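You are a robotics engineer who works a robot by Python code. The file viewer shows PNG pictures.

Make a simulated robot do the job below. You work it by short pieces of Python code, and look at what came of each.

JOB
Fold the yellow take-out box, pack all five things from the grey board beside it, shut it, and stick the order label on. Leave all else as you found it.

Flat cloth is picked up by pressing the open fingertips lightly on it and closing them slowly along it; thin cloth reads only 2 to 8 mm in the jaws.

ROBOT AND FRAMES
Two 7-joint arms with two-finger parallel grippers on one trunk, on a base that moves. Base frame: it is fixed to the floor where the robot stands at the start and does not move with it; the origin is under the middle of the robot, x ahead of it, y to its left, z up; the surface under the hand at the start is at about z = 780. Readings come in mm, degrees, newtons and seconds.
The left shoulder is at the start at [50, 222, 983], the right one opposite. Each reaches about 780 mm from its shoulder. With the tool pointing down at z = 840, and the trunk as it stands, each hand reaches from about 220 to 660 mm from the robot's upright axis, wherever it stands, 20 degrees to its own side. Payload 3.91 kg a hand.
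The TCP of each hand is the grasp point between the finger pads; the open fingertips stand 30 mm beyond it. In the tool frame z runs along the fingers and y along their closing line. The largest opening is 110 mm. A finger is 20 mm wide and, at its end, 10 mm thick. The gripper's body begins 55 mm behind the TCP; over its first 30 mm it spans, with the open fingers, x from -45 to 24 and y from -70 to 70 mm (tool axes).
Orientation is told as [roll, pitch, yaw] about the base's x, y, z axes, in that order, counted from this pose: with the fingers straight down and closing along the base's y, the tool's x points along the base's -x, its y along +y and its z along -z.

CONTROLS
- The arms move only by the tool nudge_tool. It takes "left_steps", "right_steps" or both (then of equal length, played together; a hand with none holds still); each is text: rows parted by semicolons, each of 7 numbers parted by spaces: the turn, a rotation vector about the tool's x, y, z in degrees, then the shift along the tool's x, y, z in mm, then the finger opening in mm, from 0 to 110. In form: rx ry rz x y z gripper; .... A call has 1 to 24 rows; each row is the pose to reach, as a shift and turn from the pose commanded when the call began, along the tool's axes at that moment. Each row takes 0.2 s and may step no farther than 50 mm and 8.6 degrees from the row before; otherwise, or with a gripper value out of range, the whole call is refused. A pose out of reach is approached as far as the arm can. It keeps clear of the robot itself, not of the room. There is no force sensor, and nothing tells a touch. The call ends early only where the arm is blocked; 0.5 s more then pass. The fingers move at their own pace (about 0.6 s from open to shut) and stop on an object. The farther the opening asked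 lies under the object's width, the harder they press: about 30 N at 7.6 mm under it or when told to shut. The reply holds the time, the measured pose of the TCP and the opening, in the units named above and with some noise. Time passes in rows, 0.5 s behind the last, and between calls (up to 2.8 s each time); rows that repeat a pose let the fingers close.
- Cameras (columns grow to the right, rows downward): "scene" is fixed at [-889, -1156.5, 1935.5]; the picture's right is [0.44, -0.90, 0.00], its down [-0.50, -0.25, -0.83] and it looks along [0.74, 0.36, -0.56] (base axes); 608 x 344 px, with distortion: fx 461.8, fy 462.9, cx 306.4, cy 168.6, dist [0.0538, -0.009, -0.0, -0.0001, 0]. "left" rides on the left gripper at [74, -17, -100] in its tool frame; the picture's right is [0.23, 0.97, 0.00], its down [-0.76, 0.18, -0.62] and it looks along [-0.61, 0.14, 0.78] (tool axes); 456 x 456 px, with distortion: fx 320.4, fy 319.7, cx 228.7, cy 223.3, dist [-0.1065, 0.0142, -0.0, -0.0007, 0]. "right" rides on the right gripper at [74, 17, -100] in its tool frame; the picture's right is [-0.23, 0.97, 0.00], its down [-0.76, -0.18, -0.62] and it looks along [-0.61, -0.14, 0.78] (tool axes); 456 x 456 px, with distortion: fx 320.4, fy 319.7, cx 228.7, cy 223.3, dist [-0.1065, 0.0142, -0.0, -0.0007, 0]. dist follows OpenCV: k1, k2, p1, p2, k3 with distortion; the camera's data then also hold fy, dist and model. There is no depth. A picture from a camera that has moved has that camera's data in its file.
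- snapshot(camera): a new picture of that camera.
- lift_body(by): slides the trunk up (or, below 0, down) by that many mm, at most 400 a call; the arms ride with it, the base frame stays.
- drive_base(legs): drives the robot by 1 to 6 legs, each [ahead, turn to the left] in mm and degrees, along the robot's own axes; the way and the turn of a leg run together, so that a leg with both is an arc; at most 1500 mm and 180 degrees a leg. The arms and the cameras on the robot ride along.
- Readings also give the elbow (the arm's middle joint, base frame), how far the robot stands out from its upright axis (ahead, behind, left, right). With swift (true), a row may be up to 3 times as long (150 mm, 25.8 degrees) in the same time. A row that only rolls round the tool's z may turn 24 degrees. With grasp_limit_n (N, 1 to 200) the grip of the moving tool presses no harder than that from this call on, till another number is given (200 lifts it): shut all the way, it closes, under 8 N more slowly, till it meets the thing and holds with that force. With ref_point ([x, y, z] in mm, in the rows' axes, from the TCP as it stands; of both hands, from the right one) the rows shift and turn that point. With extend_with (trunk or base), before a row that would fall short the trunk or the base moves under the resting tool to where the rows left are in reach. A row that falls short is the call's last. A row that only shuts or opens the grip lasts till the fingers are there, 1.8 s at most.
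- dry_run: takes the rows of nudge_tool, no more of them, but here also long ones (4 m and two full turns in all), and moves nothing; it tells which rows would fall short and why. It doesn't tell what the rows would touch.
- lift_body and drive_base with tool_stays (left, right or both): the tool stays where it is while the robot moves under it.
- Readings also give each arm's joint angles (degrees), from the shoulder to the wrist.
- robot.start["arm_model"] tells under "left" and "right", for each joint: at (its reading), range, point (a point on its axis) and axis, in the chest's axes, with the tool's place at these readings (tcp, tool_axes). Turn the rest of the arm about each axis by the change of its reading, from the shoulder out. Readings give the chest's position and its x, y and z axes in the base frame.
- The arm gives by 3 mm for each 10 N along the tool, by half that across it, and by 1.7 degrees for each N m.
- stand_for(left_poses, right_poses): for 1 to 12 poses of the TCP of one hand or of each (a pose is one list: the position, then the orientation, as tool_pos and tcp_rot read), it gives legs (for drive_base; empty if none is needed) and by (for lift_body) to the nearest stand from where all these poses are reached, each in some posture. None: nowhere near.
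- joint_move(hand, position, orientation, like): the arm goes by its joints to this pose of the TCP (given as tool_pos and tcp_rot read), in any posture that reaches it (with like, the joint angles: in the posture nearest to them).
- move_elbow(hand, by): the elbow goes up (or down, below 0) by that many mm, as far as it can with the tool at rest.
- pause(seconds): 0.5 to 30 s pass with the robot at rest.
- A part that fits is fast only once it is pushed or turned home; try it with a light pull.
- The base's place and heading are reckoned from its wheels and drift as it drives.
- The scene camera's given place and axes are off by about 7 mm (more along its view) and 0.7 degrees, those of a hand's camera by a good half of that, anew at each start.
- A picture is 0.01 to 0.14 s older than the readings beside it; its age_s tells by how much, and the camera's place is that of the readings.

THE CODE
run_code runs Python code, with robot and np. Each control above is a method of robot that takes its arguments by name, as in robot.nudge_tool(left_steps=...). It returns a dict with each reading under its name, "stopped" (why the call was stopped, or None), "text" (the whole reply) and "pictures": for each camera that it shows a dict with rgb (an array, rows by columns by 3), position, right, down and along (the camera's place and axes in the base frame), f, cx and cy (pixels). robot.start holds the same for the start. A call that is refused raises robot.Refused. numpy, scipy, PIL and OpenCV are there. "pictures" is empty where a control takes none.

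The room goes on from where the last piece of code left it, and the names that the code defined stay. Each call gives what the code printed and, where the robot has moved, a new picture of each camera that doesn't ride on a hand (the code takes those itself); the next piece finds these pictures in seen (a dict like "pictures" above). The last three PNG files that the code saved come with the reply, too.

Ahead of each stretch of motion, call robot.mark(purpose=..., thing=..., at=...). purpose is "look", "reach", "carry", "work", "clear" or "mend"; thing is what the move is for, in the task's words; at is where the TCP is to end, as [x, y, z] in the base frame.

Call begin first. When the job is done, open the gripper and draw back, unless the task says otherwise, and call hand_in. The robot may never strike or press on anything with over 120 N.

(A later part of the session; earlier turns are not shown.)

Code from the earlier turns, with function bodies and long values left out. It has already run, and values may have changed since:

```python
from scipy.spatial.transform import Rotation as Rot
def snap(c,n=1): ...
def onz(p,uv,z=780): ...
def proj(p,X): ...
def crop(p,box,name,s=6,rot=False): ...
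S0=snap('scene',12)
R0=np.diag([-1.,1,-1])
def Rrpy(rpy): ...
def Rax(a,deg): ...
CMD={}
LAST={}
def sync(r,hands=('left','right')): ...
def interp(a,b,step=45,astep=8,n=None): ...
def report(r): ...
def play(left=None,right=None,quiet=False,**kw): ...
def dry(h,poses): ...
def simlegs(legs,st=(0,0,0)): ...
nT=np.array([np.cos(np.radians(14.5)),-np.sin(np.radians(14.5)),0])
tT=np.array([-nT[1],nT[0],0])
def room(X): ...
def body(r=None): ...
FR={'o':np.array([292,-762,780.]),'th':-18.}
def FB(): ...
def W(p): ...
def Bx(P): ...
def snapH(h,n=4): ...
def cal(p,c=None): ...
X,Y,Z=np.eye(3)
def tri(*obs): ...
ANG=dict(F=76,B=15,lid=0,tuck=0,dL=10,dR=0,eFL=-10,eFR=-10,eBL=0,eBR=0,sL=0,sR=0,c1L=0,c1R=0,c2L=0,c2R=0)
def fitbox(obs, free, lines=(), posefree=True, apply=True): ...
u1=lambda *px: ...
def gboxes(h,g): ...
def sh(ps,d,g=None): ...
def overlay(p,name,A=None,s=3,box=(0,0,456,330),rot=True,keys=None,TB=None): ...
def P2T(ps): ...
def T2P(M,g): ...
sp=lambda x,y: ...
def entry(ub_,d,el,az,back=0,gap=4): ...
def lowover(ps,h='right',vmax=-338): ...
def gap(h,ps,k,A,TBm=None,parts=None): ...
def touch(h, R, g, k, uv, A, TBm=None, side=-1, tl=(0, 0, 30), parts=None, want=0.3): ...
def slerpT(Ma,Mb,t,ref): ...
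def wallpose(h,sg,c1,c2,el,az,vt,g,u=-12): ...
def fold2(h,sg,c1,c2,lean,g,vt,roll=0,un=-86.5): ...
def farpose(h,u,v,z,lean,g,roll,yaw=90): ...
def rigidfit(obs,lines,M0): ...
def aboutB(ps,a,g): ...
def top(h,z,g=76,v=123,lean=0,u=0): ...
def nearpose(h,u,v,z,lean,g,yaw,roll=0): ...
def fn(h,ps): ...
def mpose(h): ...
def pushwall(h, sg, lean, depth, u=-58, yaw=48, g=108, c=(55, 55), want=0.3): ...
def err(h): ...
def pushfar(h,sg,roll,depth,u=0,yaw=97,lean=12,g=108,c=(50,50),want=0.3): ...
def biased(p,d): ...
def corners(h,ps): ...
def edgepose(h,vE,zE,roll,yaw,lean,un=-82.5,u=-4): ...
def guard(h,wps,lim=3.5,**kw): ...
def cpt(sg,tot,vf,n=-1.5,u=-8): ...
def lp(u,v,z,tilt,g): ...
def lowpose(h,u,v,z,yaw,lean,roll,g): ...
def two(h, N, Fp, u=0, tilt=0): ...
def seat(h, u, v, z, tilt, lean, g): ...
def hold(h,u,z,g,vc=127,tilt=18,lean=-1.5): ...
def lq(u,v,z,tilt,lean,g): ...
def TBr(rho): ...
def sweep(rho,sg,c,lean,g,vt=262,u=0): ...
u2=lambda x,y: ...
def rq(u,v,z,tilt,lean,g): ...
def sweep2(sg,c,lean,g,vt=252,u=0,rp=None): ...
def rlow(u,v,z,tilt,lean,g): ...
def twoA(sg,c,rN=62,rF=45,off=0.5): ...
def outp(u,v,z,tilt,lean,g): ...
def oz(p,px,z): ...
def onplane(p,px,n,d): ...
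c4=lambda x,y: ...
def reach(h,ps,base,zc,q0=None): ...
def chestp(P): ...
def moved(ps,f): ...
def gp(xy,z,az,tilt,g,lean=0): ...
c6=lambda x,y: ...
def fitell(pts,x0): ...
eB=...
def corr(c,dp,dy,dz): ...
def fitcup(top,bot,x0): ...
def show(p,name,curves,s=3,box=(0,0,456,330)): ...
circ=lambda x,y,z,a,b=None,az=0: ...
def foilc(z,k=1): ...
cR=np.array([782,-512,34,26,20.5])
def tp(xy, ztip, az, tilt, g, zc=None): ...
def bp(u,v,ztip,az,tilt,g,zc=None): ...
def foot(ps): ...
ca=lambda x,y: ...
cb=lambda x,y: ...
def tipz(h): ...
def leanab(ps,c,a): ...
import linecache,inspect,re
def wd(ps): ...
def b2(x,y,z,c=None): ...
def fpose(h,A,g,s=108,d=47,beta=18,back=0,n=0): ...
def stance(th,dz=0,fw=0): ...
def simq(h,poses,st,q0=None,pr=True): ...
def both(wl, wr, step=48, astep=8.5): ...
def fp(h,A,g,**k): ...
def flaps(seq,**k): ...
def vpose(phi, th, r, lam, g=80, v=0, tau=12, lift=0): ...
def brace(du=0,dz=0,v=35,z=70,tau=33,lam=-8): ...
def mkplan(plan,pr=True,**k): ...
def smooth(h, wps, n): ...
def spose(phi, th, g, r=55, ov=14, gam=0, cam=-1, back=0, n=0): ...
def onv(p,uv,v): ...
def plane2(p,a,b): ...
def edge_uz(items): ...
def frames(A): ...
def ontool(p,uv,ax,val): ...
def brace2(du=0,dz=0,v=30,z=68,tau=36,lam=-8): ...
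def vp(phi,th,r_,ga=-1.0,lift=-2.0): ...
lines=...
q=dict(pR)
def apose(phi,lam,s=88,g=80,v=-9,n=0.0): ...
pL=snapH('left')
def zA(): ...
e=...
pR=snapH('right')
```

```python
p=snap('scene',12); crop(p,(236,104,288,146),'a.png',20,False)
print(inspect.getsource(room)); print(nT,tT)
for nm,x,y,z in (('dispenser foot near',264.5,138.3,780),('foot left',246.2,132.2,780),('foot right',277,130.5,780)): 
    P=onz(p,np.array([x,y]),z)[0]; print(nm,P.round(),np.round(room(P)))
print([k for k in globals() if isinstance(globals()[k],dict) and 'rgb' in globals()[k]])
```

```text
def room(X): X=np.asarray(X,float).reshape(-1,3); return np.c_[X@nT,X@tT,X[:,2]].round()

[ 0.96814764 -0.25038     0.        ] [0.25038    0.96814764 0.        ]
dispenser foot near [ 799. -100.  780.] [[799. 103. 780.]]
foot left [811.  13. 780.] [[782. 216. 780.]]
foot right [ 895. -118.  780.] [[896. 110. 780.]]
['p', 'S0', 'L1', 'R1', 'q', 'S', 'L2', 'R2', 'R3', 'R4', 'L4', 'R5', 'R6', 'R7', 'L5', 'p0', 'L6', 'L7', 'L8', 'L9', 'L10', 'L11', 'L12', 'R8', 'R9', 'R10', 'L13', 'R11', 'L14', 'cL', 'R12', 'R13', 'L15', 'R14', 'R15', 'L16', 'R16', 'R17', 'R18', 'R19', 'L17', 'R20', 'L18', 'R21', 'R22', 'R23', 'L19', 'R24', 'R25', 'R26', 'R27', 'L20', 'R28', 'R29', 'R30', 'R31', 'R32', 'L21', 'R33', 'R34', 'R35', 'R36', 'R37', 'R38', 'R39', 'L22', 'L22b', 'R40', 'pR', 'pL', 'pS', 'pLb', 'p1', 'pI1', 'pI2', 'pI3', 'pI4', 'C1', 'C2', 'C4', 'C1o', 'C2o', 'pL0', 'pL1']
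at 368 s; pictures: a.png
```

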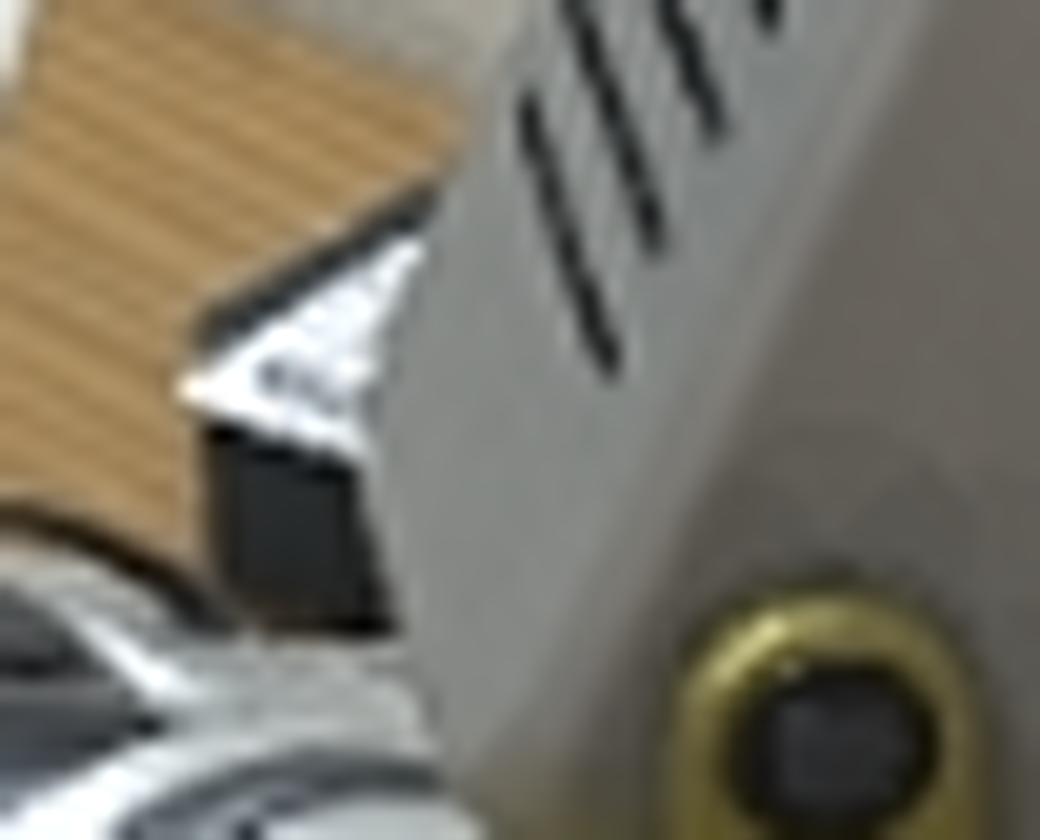

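```python
crop(S0,(236,104,288,146),'a.png',20,False)
D=np.array([[850,-60,830.]])
for k in list(globals()):
    v=globals()[k]
    if isinstance(v,dict) and 'rgb' in v and np.asarray(v['rgb']).shape[0]==456:
        uv=proj(v,D)[0]
        if 0<uv[0]<456 and 0<uv[1]<330: print(k,uv.round(),np.linalg.norm(np.array(v['position'])-D[0]).round())
crop(S0,(150,50,450,290),'b.png',4,False)
```

```text
R10 [456.  34.] 1350.0
R11 [453.  67.] 1356.0
at 368 s; pictures: a.png, b.png
```

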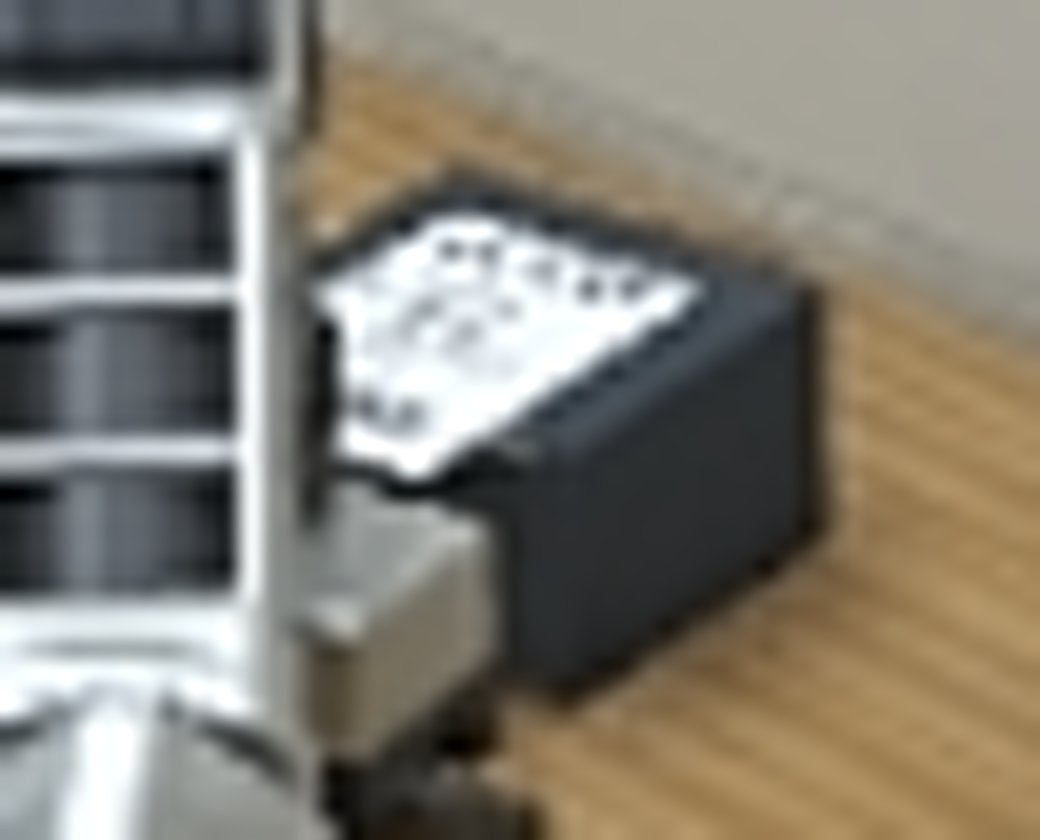

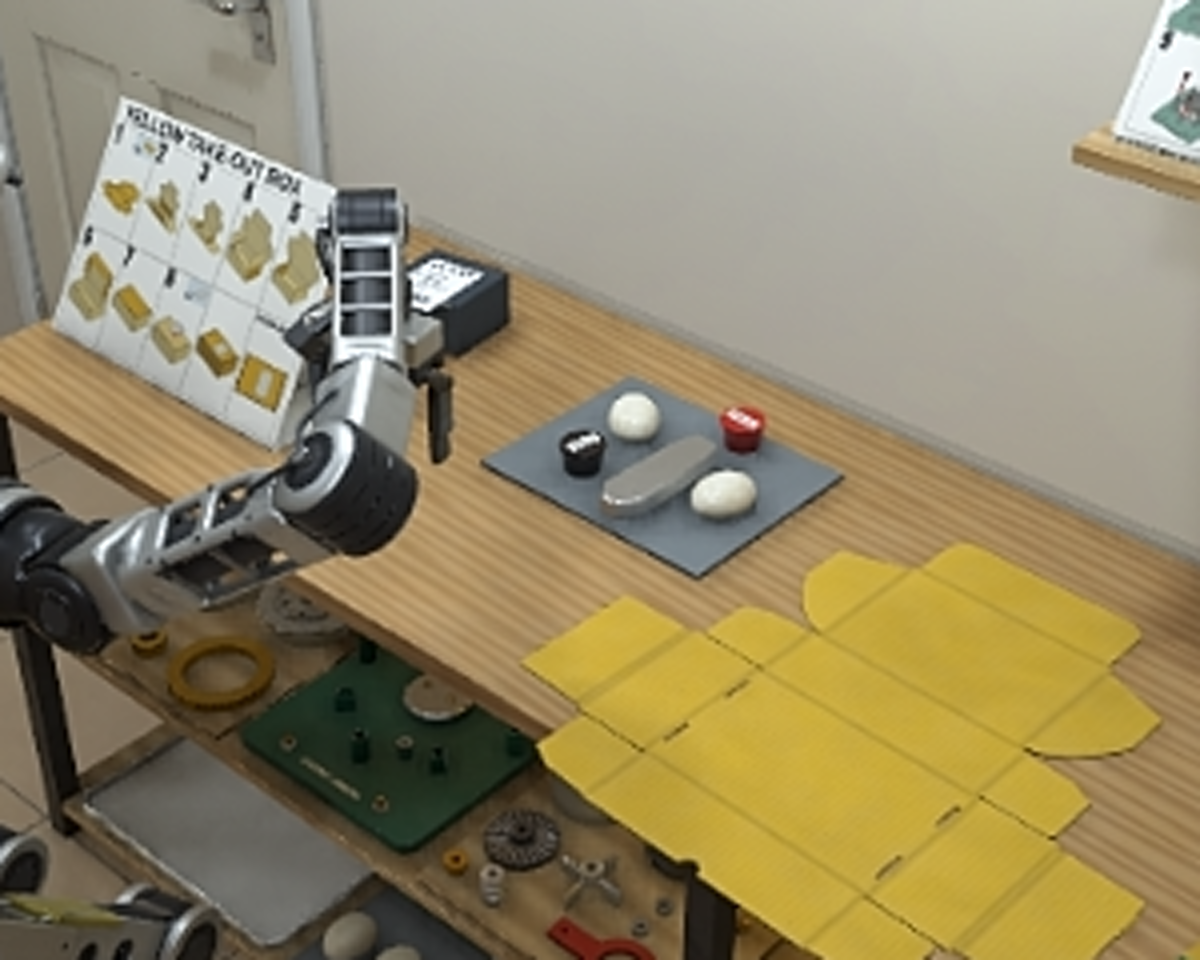

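```python
px=lambda x,y: np.array([236+x/20-.5,104+y/20-.5])
f1=onz(S0,px(570,705))[0]; f2=onz(S0,px(830,535))[0]
for f,t in ((f1,px(565,455)),(f2,px(815,290))):
    hs=np.arange(30,90.); d=[np.linalg.norm(proj(S0,np.array([f+[0,0,h]]))[0]-t) for h in hs]; print(f.round(),room(f),'height',hs[np.argmin(d)],round(min(d),2))
Hd=56
for nm,x,y in (('top FL',460,170),('top FR',815,290),('top NR',565,455),('top NL',190,335),('lab FL',465,210),('lab FR',702,288),('lab NR',420,478),('lab NL',172,390)):
    P=onz(S0,px(x,y),780+Hd)[0]; print(nm,P.round(),room(P))
# the sheet's stand, and the board as a check of the scene camera's offset
q4=lambda x,y: np.array([150+x/4-.5,50+y/4-.5])
for nm,x,y,z in (('board far-left',632,377,786),('board near-left',482,462,786),('board near-right',699,575,786),('board far-right',843,477,786)): print(nm,onz(S0,q4(x,y),z)[0].round())
for nm,x,y in (('sheet foot right',219.5,161.5),('stand back right',248,147.5),('sheet foot left',163,133)): P=onz(S0,np.array([x,y]))[0]; print(nm,P.round(),room(P))
print('base',room(np.r_[LAST['robot x, y, heading'][:2],0]),'box',room(FR['o']),LAST['stands out'])
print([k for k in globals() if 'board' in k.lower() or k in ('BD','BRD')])
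```

```text
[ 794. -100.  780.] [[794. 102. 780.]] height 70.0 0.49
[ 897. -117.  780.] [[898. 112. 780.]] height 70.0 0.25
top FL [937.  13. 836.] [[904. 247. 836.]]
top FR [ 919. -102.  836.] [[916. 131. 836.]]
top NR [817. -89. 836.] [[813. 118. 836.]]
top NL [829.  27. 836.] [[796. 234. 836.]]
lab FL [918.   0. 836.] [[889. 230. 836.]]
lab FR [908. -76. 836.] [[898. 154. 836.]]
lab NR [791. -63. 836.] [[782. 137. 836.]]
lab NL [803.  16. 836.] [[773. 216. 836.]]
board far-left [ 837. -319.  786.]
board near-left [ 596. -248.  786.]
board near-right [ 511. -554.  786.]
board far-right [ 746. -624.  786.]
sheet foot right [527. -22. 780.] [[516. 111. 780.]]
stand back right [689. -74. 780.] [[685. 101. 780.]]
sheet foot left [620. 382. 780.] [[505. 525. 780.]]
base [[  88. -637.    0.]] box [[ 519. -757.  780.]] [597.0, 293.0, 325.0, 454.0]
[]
at 368 s; pictures: none, as the robot has not moved
```

```python
Hd=70
for nm,x,y in (('top FL',460,170),('top FR',815,290),('top NR',565,455),('top NL',190,335),('lab FL',465,210),('lab FR',702,288),('lab NR',420,478),('lab NL',172,390)):
    P=onz(S0,px(x,y),780+Hd)[0]; print(nm,P.round(),room(P))
cR_=cal(pR)
for z in (0,100,200): print('wheel',z,[chestp(onz(cR_,u1(x,y),z)[0])[:2] for x,y in ((260,862),(312,900),(280,965))])
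crop(pR,(300,0,456,130),'a.png',5,True)
for k in ('pI1','pI2','pI3','pI4','C1','C2','C4','L1','L2','R1'): v=globals()[k]; print(k,np.round(v['position']),np.round(v['along'],2))
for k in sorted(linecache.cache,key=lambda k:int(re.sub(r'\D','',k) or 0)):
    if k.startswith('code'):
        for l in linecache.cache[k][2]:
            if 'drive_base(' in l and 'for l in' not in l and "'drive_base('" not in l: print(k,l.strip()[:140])
```

```text
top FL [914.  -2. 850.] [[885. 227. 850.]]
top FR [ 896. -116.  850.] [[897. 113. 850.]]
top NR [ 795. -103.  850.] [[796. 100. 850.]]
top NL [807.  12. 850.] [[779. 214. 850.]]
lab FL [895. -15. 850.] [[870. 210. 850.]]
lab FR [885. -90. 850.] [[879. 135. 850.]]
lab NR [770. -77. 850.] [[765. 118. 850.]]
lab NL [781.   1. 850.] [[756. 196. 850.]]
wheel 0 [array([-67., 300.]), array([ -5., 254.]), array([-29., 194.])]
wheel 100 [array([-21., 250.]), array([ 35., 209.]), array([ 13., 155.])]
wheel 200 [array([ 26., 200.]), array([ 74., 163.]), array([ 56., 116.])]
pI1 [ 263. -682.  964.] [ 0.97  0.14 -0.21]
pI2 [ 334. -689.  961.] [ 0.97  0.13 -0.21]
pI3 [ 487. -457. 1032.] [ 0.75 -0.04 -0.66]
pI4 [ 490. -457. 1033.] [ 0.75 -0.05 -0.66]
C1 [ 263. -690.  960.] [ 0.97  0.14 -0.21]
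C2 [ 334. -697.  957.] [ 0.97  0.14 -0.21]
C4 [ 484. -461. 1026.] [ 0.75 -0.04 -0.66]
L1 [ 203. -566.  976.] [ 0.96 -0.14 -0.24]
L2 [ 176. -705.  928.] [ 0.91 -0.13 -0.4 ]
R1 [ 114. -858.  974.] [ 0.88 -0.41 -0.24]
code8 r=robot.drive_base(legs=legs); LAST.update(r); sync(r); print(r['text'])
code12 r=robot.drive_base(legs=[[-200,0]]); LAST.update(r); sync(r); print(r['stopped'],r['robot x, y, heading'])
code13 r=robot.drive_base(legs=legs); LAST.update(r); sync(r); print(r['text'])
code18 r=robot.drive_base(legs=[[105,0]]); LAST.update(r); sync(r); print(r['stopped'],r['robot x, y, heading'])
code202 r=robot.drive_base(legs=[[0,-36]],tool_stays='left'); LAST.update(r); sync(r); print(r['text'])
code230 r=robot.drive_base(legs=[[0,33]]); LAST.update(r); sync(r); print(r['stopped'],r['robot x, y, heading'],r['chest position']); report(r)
at 368 s; pictures: a.png
```

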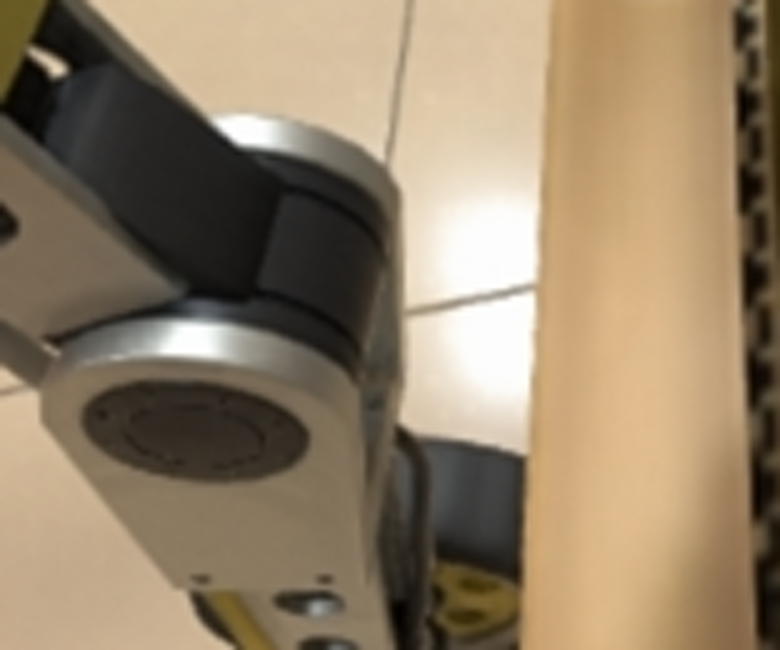

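```python
R_=CMD['right']; L_=CMD['left']
Rp=[sh(R_,(0,0,12)),sh(R_,(0,-8,45),70),sh(R_,(0,-25,80),55),sh(R_,(0,-45,105),40)]
Lp=[sh(L_,(8,3,6)),sh(L_,(12,15,45)),sh(L_,(-5,35,85)),sh(L_,(-35,55,118))]
robot.mark(purpose='clear',thing='shut box',at=list(Rp[-1][0].round()))
r=play(left=Lp,right=Rp)
ANG.update(lid=90,tuck=88,F=87); pL=snapH('left'); pR=snapH('right'); overlay(pL,'a.png',ANG,box=(0,0,456,330),s=3,keys=('F','lid','c1L','c1R','B')); overlay(pR,'b.png',ANG,box=(0,0,456,330),s=3,keys=('F','lid','c1L','c1R'))
p=snap('scene',6); crop(p,(320,190,450,300),'c.png',8)
```

```text
left [404.1, -779.7, 989.5] [9.9, 35.6, 80.8] open 0.2 err [ 2.1  0.6 -0.5] 0.2 q [73.2, 30.4, -80.5, 81.7, -76.1, 64.0, -39.1] elb [337.0, -412.8, 1155.0]
right [253.2, -903.7, 995.8] [1.5, -14.7, 74.2] open 39.2 err [ 0.9 -2.5  0.1] 0.4 q [70.6, 47.7, -75.9, 112.6, 86.8, -82.6, -31.9] elb [17.5, -1134.8, 1159.3]
t 369.1 stopped None chest [-71.3, -642.3, 1227.3] base [-74.2, -638.8, -20.2]
at 369 s; pictures: scene, a.png, b.png, c.png
```

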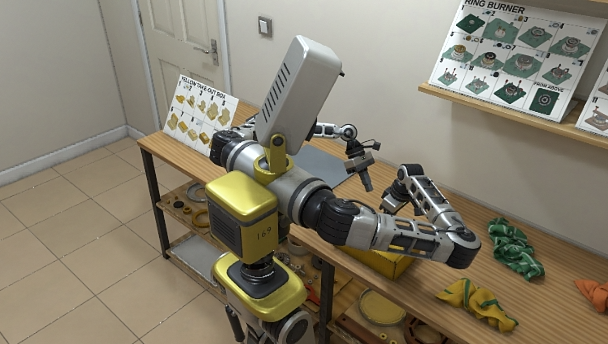

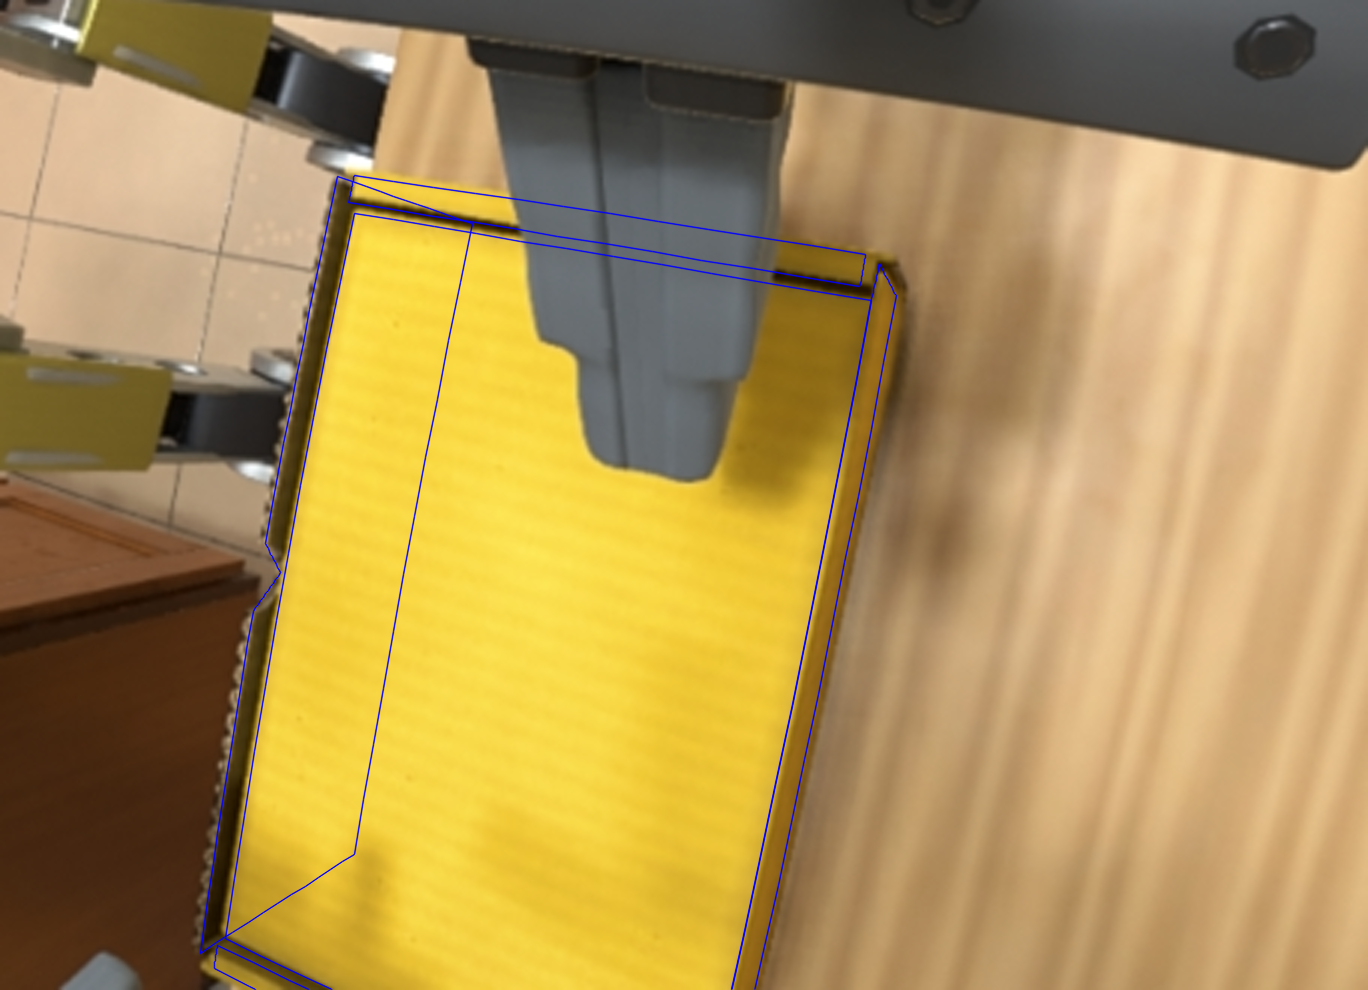

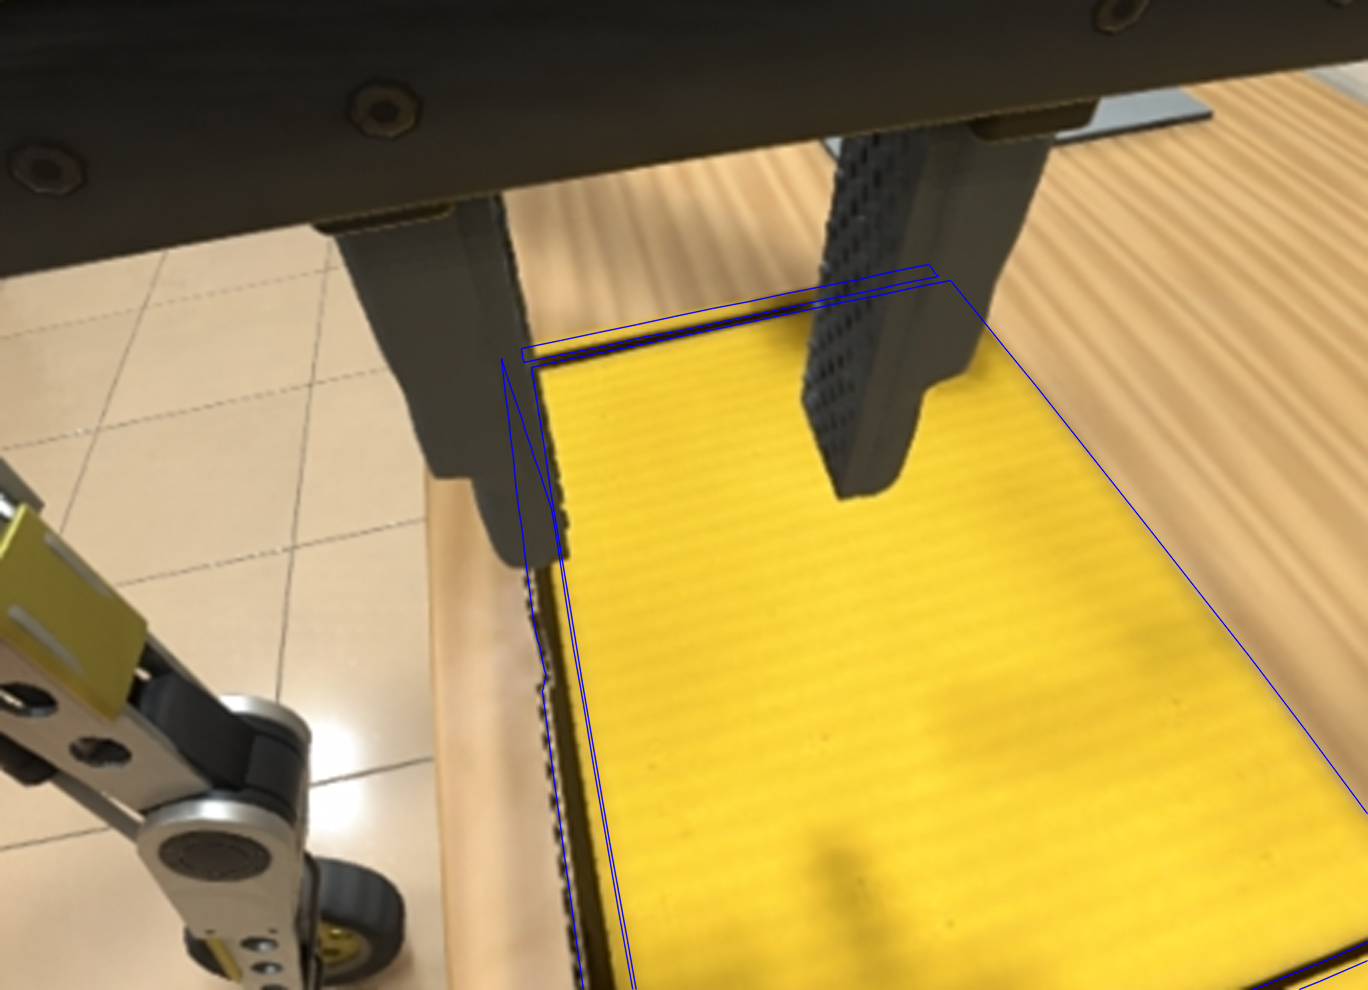

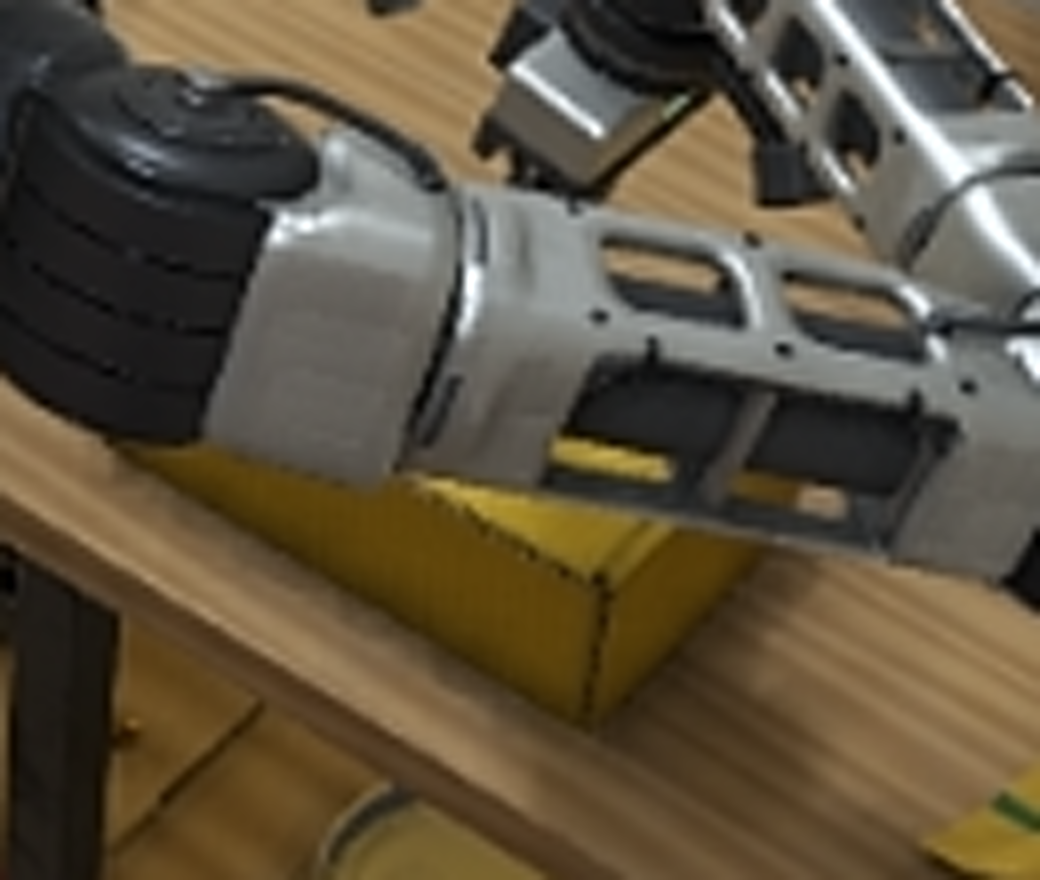

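```python
print('ball B scene',onz(S0,q4(634,416),808)[0].round(),eB[:2].round(),' red',onz(S0,q4(743,416),819)[0].round(),cR[:2].round())
off=np.r_[(eB[:2]-onz(S0,q4(634,416),808)[0][:2]+cR[:2]-onz(S0,q4(743,416),819)[0][:2])/2,0]; print(off.round())
LB={'o':np.array([775.5,-38,850.])+off,'th':-7.5,'L':115,'W':78,'oh':28}
def LW(p): return LB['o']+np.asarray(p,float)@Rax(Z,LB['th']).T
def lpose(x=13,y=-19,z=0,az=75,pitch=0,g=30,back=0,cam=1):
    # right hand; fingertip centre at (x,y,z) in the label's frame (origin: middle of its near edge); cam=1: camera on the hand's left
    R=Rax(Z,LB['th']+az)@Rax(Y,-(90-pitch))@R0@Rax(Z,-90*cam)
    return [LW((x,y,z))-R[:,2]*(31+back),R,g]
G=lpose(); print(G[1].round(2))
if G[1][0,0]>0:
    _lp=lpose
b=np.array(LAST['robot x, y, heading'])
for d in (200,260,320):
    s=simlegs([[0,95.7],[d,0]],b); B2=Rax(Z,s[2]); st=(np.r_[s[:2],1228],B2); print(d,s.round(),room(np.r_[s[:2],0]))
    simq('right',[lpose(back=120,z=110,pitch=30),lpose(back=40),G,lpose(x=-20,z=40)],st,q0=[30,40,-30,80,0,-30,0])
```

```text
ball B scene [ 727. -375.  808.] [ 748. -394.]  red [ 765. -494.  819.] [ 781. -513.]
[ 18. -19.   0.]
[[ 0.92 -0.    0.38]
 [-0.38 -0.    0.92]
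 [-0.   -1.   -0.  ]]
200 [ -24. -445.   76.] [[  88. -437.    0.]]
right 0 [ 18.  97. -50.  68.   4.  20.   5.] err 0.0 0.0 w 508 elb [ 84. 376. 472.]
right 1 [ 36.  47. -47.   5.  19.  56. -38.] err 64.4 6.4 w 642 elb [ -9. 506. 281.]
right 2 [ 40.  45. -45.   5.  11.  54. -36.] err 86.7 7.9 w 662 elb [-13. 522. 290.]
right 3 [ 40.  45. -37.   5.   9.  53. -39.] err 33.7 3.1 w 615 elb [-13. 522. 290.]
260 [  -9. -387.   76.] [[  88. -377.    0.]]
right 0 [ 38. 105. -77.  77.  23.  23. -13.] err 0.0 0.0 w 485 elb [ 79. 397. 498.]
right 1 [ 26.  58. -74.  22.  63.  59. -52.] err 44.7 2.9 w 620 elb [ 26. 511. 292.]
right 2 [ 29.  56. -63.  22.  45.  53. -48.] err 66.5 5.7 w 638 elb [ 22. 526. 295.]
right 3 [ 29.  50. -47.  10.  31.  56. -44.] err 3.1 0.3 w 589 elb [  3. 541. 278.]
320 [   6. -329.   76.] [[  88. -317.    0.]]
right 0 [ 52. 113. -93.  82.  25.  26. -18.] err 0.0 0.0 w 468 elb [ 68. 414. 508.]
right 1 [ 17.  59. -76.  22.  72.  67. -52.] err 24.8 1.4 w 604 elb [ 30. 545. 287.]
right 2 [ 20.  58. -60.  22.  50.  59. -49.] err 43.5 3.9 w 618 elb [ 26. 558. 287.]
right 3 [  4.  61. -34.  37.  45.  52. -55.] err 0.0 0.0 w 569 elb [ 39. 517. 295.]
at 369 s; pictures: none, as the robot has not moved
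```

```python
def lpose(x=13,y=-19,z=0,az=75,pitch=0,g=30,back=0,cam=1):
    # right hand; fingertip centre at (x,y,z) in the label's frame (origin: middle of its near edge); cam=1: camera on the hand's left
    R=Rax(Z,LB['th']+az)@Rax(Y,-(90-pitch))@R0@Rax(Z,90*cam)
    return [LW((x,y,z))-R[:,2]*(31+back),R,g]
s=simlegs([[0,95.7],[280,0]],b); B2=Rax(Z,s[2])
for cam in (1,-1): simq('right',[lpose(back=120,z=110,pitch=30,cam=cam),lpose(back=40,cam=cam),lpose(cam=cam),lpose(x=-20,z=40,cam=cam)],(np.r_[s[:2],1048],B2),q0=[30,40,-30,80,0,-30,0])
BASE0=np.array(LAST['robot x, y, heading']); KEEP={h:[x.copy() if j<2 else x for j,x in enumerate(CMD[h])] for h in CMD}
robot.mark(purpose='reach',thing='order label',at=list(lpose()[0].round()))
r=robot.drive_base(legs=[[0,95.7],[280,0]]); LAST.update(r); sync(r); print(r['stopped'],r['robot x, y, heading'],r['stands out']); report(r)
p=snap('scene',10); crop(p,(236,104,288,146),'a.png',20,False); crop(p,(320,190,450,300),'c.png',8)
```

```text
right 0 [  50.   48.   59.   80.   30. -109.   42.] err 0.0 0.0 w 476 elb [ 17. 598. 156.]
right 1 [ 36.  30.  84.  62.  57. -79.   4.] err 0.0 0.0 w 523 elb [-52. 596.  67.]
right 2 [ 36.  33.  76.  53.  61. -70.   2.] err 0.0 0.0 w 542 elb [-39. 595.  77.]
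right 3 [ 32.  27.  70.  71.  62. -70.  16.] err 0.0 0.0 w 499 elb [-66. 590.  52.]
right 0 [ 30. 125. -57.  80.  -1.  33.  23.] err 0.0 0.0 w 476 elb [ 41. 383. 408.]
right 1 [ 18.  90. -66.  62.  76.  50. -60.] err 0.0 0.0 w 523 elb [ 83. 464. 253.]
right 2 [ 15.  82. -50.  53.  59.  42. -52.] err 0.0 0.0 w 542 elb [ 78. 478. 217.]
right 3 [ 15.  94. -55.  71.  79.  41. -65.] err 0.0 0.0 w 499 elb [ 84. 461. 275.]
None [-13.6, -371.0, 77.5] [559.0, 293.0, 423.0, 494.0]
left [68.1, 115.6, 990.6] [9.9, 35.7, 178.0] open 0.2 err [0. 0. 0.] 0.0 q [73.1, 30.4, -80.5, 81.8, -76.0, 64.0, -39.1] elb [-286.5, 4.7, 1156.5]
right [207.9, -17.8, 994.3] [1.5, -14.8, 171.5] open 39.2 err [0. 0. 0.] 0.0 q [71.7, 47.8, -77.4, 112.7, 87.3, -81.7, -31.7] elb [469.0, -218.6, 1162.5]
t 375.4 stopped None chest [-8.3, -371.7, 1227.8] base [-13.6, -371.0, 77.5]
at 375 s; pictures: scene, a.png, c.png
```

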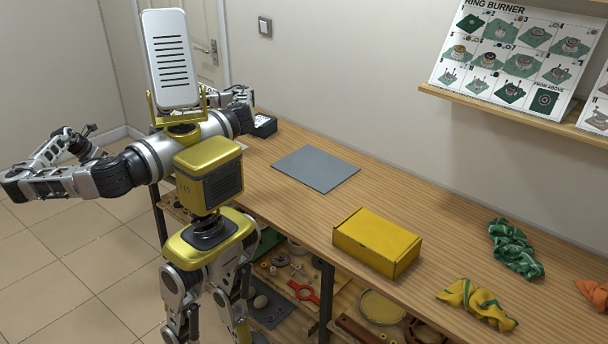

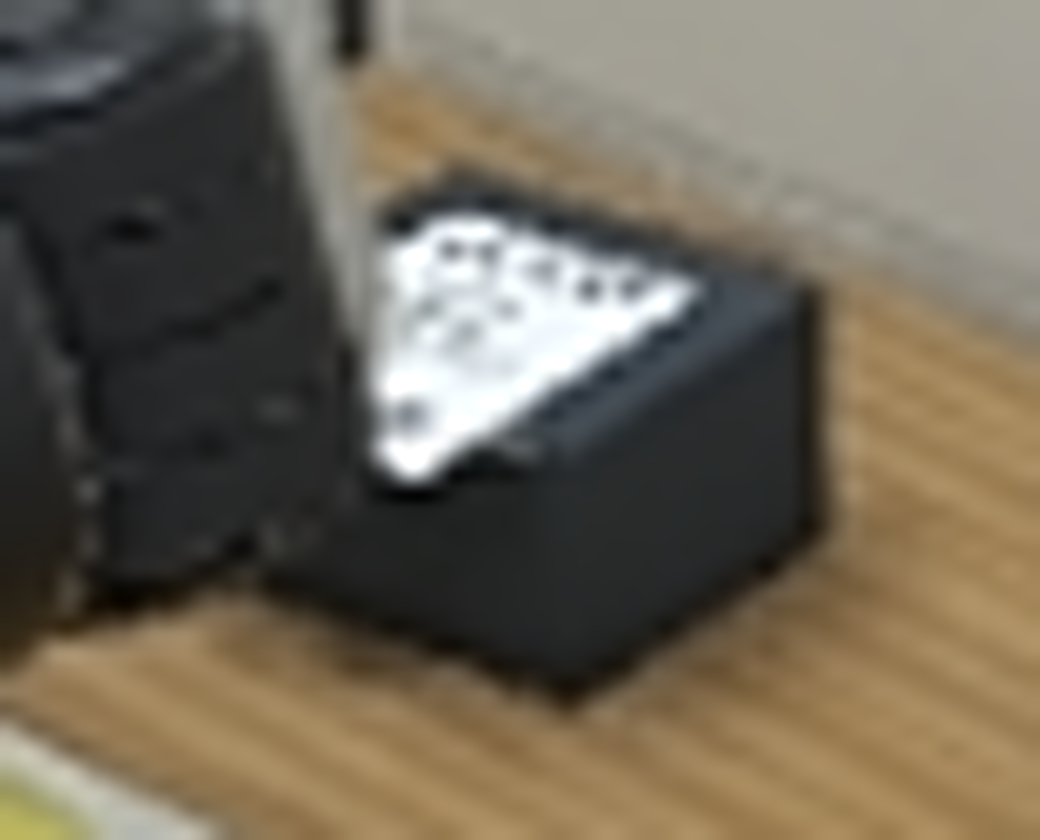

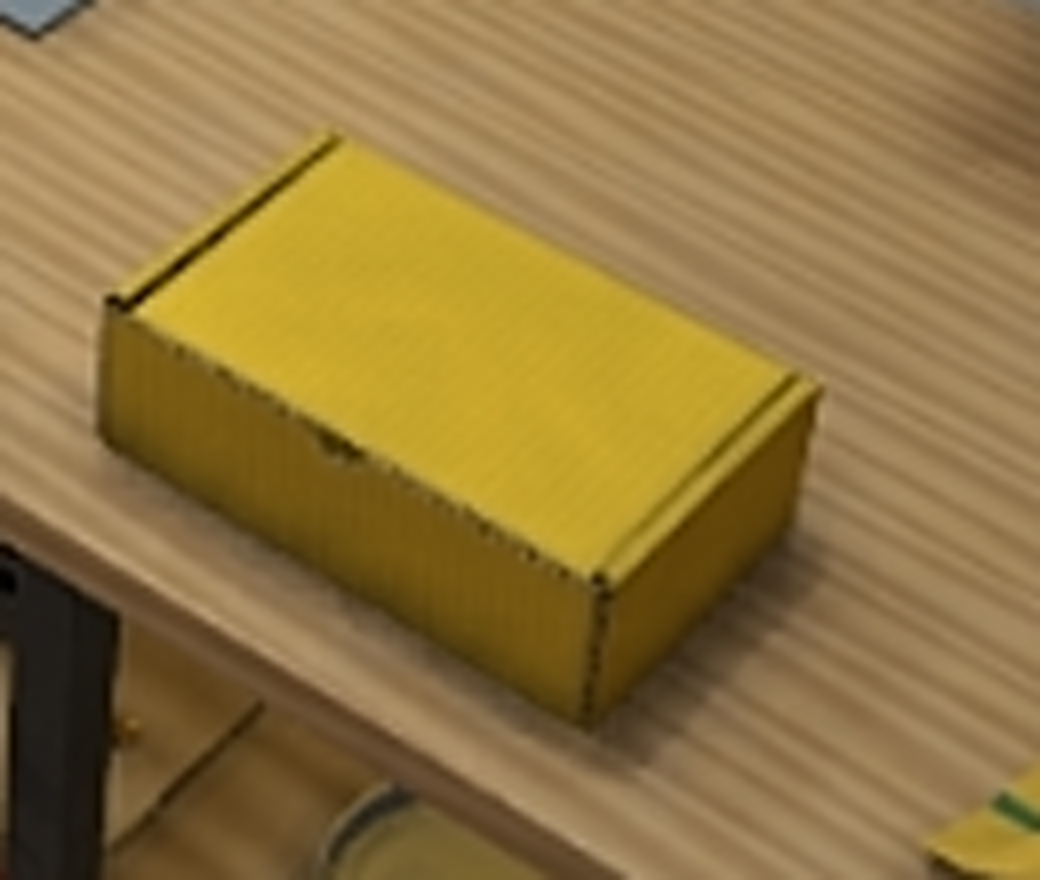

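```python
import itertools
# the sheet and its stand as points (room a,b,z), with the scene camera's offset
ro=room(off)[0]
SH=np.array([[a_+ro[0],b_+ro[1],z_] for b_ in np.arange(100,530,12) for a_,z_ in [(510+95*t,780+262*t) for t in np.linspace(0,1,24)]+[(605+85*t,1042-262*t) for t in np.linspace(0,1,24)]])
SHW=SH[:,:1]*nT+SH[:,1:2]*tT+SH[:,2:]*np.array([0,0,1.])
def dpts(h,ps,P):
    q=(P-ps[0])@ps[1]; best=(1e9,)
    for n,b in gboxes(h,ps[2]).items():
        b=np.array(b,float); d=np.maximum(b[:,0]-q,q-b[:,1]); m=(np.linalg.norm(np.maximum(d,0),axis=1)+np.minimum(d.max(1),0)).min()
        if m<best[0]: best=(round(float(m)),n)
    return best
HV=lpose(x=30,back=115,z=25,pitch=28,cam=-1,g=34); print(HV[0].round())
def smoothW(a,mids,b,n):
    from scipy.interpolate import CubicSpline
    cs=CubicSpline([0]+[m[0] for m in mids]+[1],np.array([a[0]]+[m[1:] for m in mids]+[b[0]],float),bc_type='natural')
    return [[cs((i+1)/n),w[1],w[2]] for i,w in enumerate(interp(a,b,n=n))]
n=13; Rp=smoothW(CMD['right'],[(0.3,375,-105,985),(0.62,555,-185,975)],HV,n)
print(np.round([np.linalg.norm(a[0]-b[0]) for a,b in zip([CMD['right']]+Rp,Rp)]),np.degrees(Rot.from_matrix(CMD['right'][1].T@HV[1]).magnitude())/n)
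print([dpts('right',w,SHW) for w in Rp]); a=dry('right',Rp); c,B=body(); print([round(np.linalg.norm(w[0]-190*w[1][:,2]-(c+B@[50,-222,0]))) for w in Rp])
print(dpts('right',lpose(cam=-1),SHW),dpts('right',lpose(cam=-1,x=-15,z=30),SHW))
# the same grip at the box, facing the table again
PB=[W([-35,-85,105]),FB()@Rax(Z,75)@Rax(Y,-70)@R0@Rax(Z,-90),0]
simq('right',[PB],(np.r_[BASE0[:2],1228],Rax(Z,-20)),q0=[30,70,-60,80,70,50,-60]); simq('right',[PB],(np.r_[BASE0[:2],1228],Rax(Z,-20)),q0=[30,40,-30,100,70,-80,-100]); simq('right',[PB],(np.r_[BASE0[:2],1228],Rax(Z,-20)),q0=[30,60,-60,100,-20,40,0]);
```

```text
[ 772. -199.  944.]
[48. 48. 48. 49. 49. 48. 47. 46. 45. 44. 44. 45. 45.] 5.235700718274955
[(254, 'cam'), (217, 'cam'), (186, 'cam'), (162, 'cam'), (150, 'cam'), (125, 'tip-'), (99, 'tip-'), (86, 'tip-'), (85, 'tip-'), (78, 'tip-'), (84, 'tip-'), (106, 'tip-'), (132, 'tip+')]
every row is in reach
[327, 302, 284, 276, 277, 288, 309, 337, 370, 406, 445, 485, 526]
(50, 'body') (45, 'body')
right 0 [ 51.  59. -91.  88. -13.  40. -30.] err 0.0 0.0 w 448 elb [-289. -366.  339.]
right 0 [  -0.   20.    5.   89.   87.  -84. -169.] err 39.4 9.1 w 448 elb [-391. -214.  168.]
right 0 [ 31.  56. -63.  88. -35.  45. -15.] err 0.0 0.0 w 448 elb [-321. -356.  298.]
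at 375 s; pictures: scene
```

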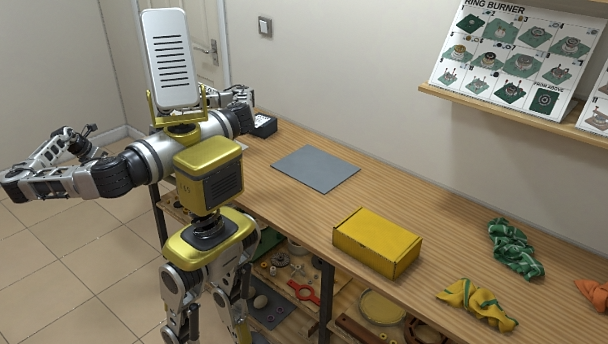

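```python
r=play(right=Rp)
pA=snapH('right',6)
def labcurves():
    L,Wd,oh=LB['L'],LB['W']/2,LB['oh']
    return [LW([(0,-Wd,0),(L,-Wd,0),(L,Wd,0),(0,Wd,0),(0,-Wd,0)]),LW([(oh,-58,-70),(oh,-58,0),(oh,58,0),(oh,58,-70)])]
show(pA,'a.png',labcurves())
```

```text
left [68.0, 115.9, 990.7] [9.9, 35.7, 178.0] open 0.2 err [-0.1  0.3  0.1] 0.0 q [73.3, 30.4, -80.7, 81.8, -75.9, 63.9, -39.1] elb [-286.9, 8.1, 1151.5]
right [772.8, -198.2, 946.1] [-62.0, -0.3, 157.6] open 34.2 err [1.  1.1 2.6] 0.3 q [145.9, 118.6, -145.0, 60.2, 130.8, -35.2, -162.7] elb [463.9, -494.4, 1107.3]
t 379.4 stopped None chest [-8.2, -371.5, 1227.7] base [-13.5, -370.5, 77.5]
at 379 s; pictures: scene, a.png
```

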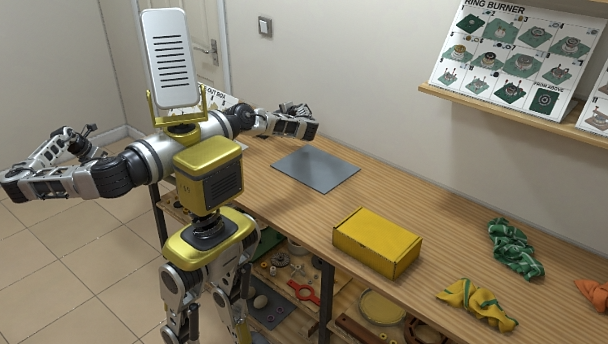

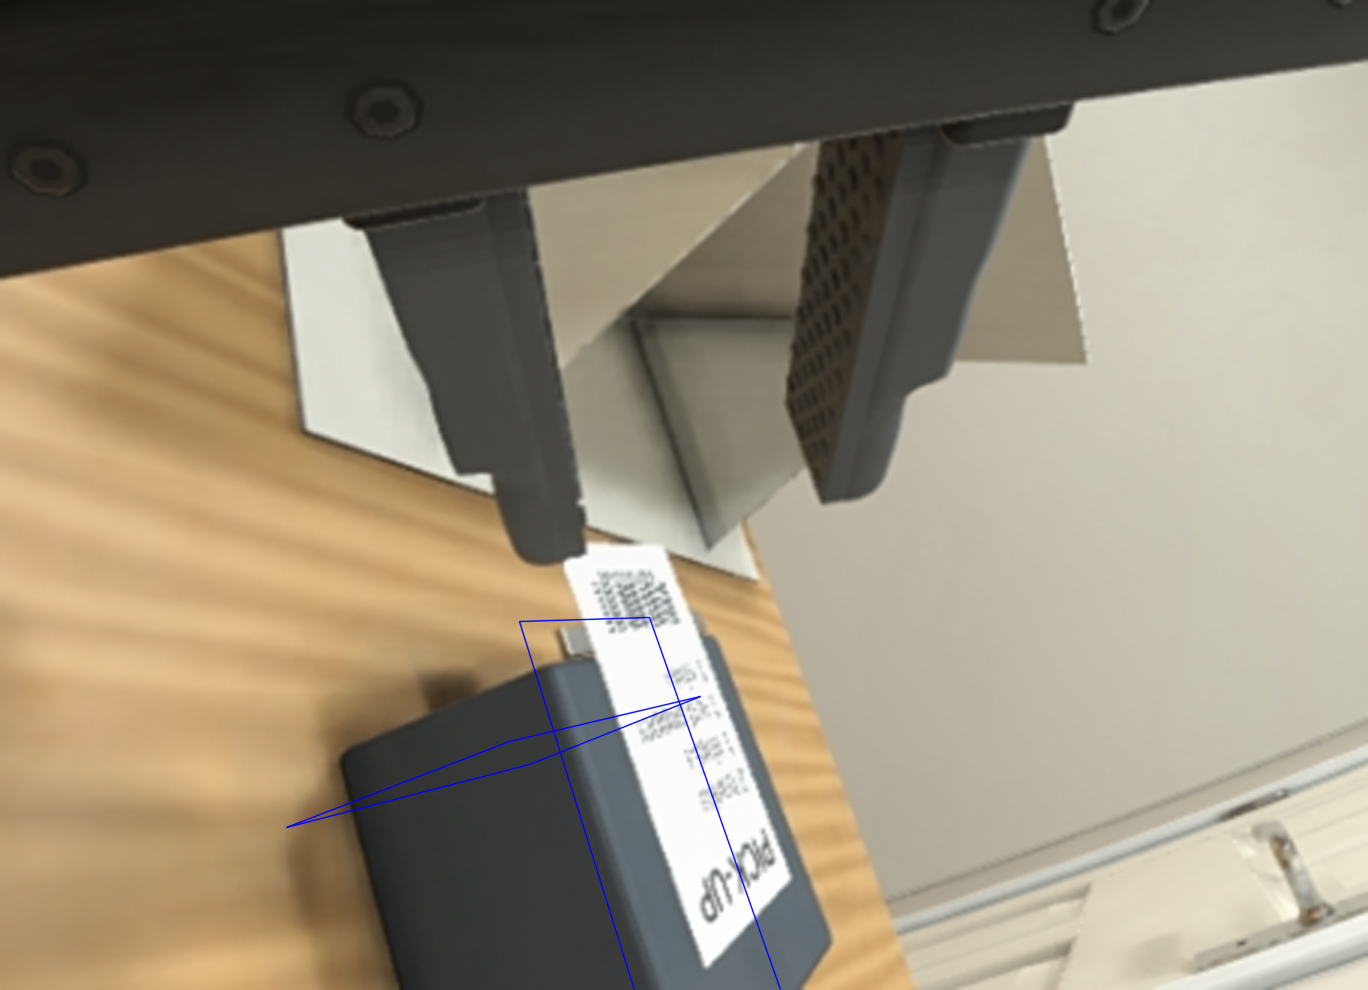

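```python
crop(pA,(170,0,350,160),'a.png',7,True)
cA=cal(pA); f=onz(cA,u1(341,760))[0]; print('foot',f.round(1))
hs=np.arange(40,100,.5); d=[np.linalg.norm(proj(cA,np.array([f+[0,0,h]]))[0]-u1(548,664)) for h in hs]; print(hs[np.argmin(d)],min(d))
print('foot far',onz(cA,u1(398,985))[0].round(1))
for Hd in (66,70,74):
    pts={nm:onz(cA,u1(x,y),780+Hd)[0][:2].round(1) for nm,x,y in (('NR',558,545),('NL',663,545),('FR',706,968),('FL',792,878),('Redge',566,566),('plateR',562,627),('plateR0',574,658),('blockNR',548,664),('blockNL',716,637),('blockFL',832,942))}
    print(Hd,pts)
for nm,x,y in (('stand corner',303,432),('stand far',757,580),('stand edge',279,232),('strut',562,372),('strut2',709,548)): P=onz(cA,u1(x,y))[0]; print(nm,P.round(),room(P))
```

```text
foot [803.7 -92.4 780. ]
71.5 3.2023148554169243
foot far [862.3 -98.8 780. ]
66 {'NR': array([769.8, -52.8]), 'NL': array([775.8,  28.4]), 'FR': array([890.5, -63. ]), 'FL': array([898.6,  19.7]), 'Redge': array([776.5, -52.8]), 'plateR': array([793.1, -68.6]), 'plateR0': array([802.2, -68.4]), 'blockNR': array([801.1, -83. ]), 'blockNL': array([814.7,  43.1]), 'blockFL': array([926.5,  31. ])}
70 {'NR': array([770.8, -60.8]), 'NL': array([776.7,  18. ]), 'FR': array([887.9, -70.7]), 'FL': array([895.8,   9.5]), 'Redge': array([777.3, -60.8]), 'plateR': array([793.5, -76.1]), 'plateR0': array([802.2, -76. ]), 'blockNR': array([801.2, -90.1]), 'blockNL': array([814.4,  32.2]), 'blockFL': array([922.8,  20.5])}
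74 {'NR': array([771.9, -68.8]), 'NL': array([777.6,   7.5]), 'FR': array([885.3, -78.3]), 'FL': array([ 8.929e+02, -7.000e-01]), 'Redge': array([778.2, -68.8]), 'plateR': array([793.8, -83.6]), 'plateR0': array([802.3, -83.5]), 'blockNR': array([801.4, -97.2]), 'blockNL': array([814.1,  21.3]), 'blockFL': array([919.1,  10. ])}
stand corner [703. -65. 780.] [[697. 113. 780.]]
stand far [798. 343. 780.] [[687. 532. 780.]]
stand edge [620. -47. 780.] [[612. 110. 780.]]
strut [656. 158. 780.] [[596. 317. 780.]]
strut2 [769. 274. 780.] [[676. 458. 780.]]
at 379 s; pictures: a.png
```

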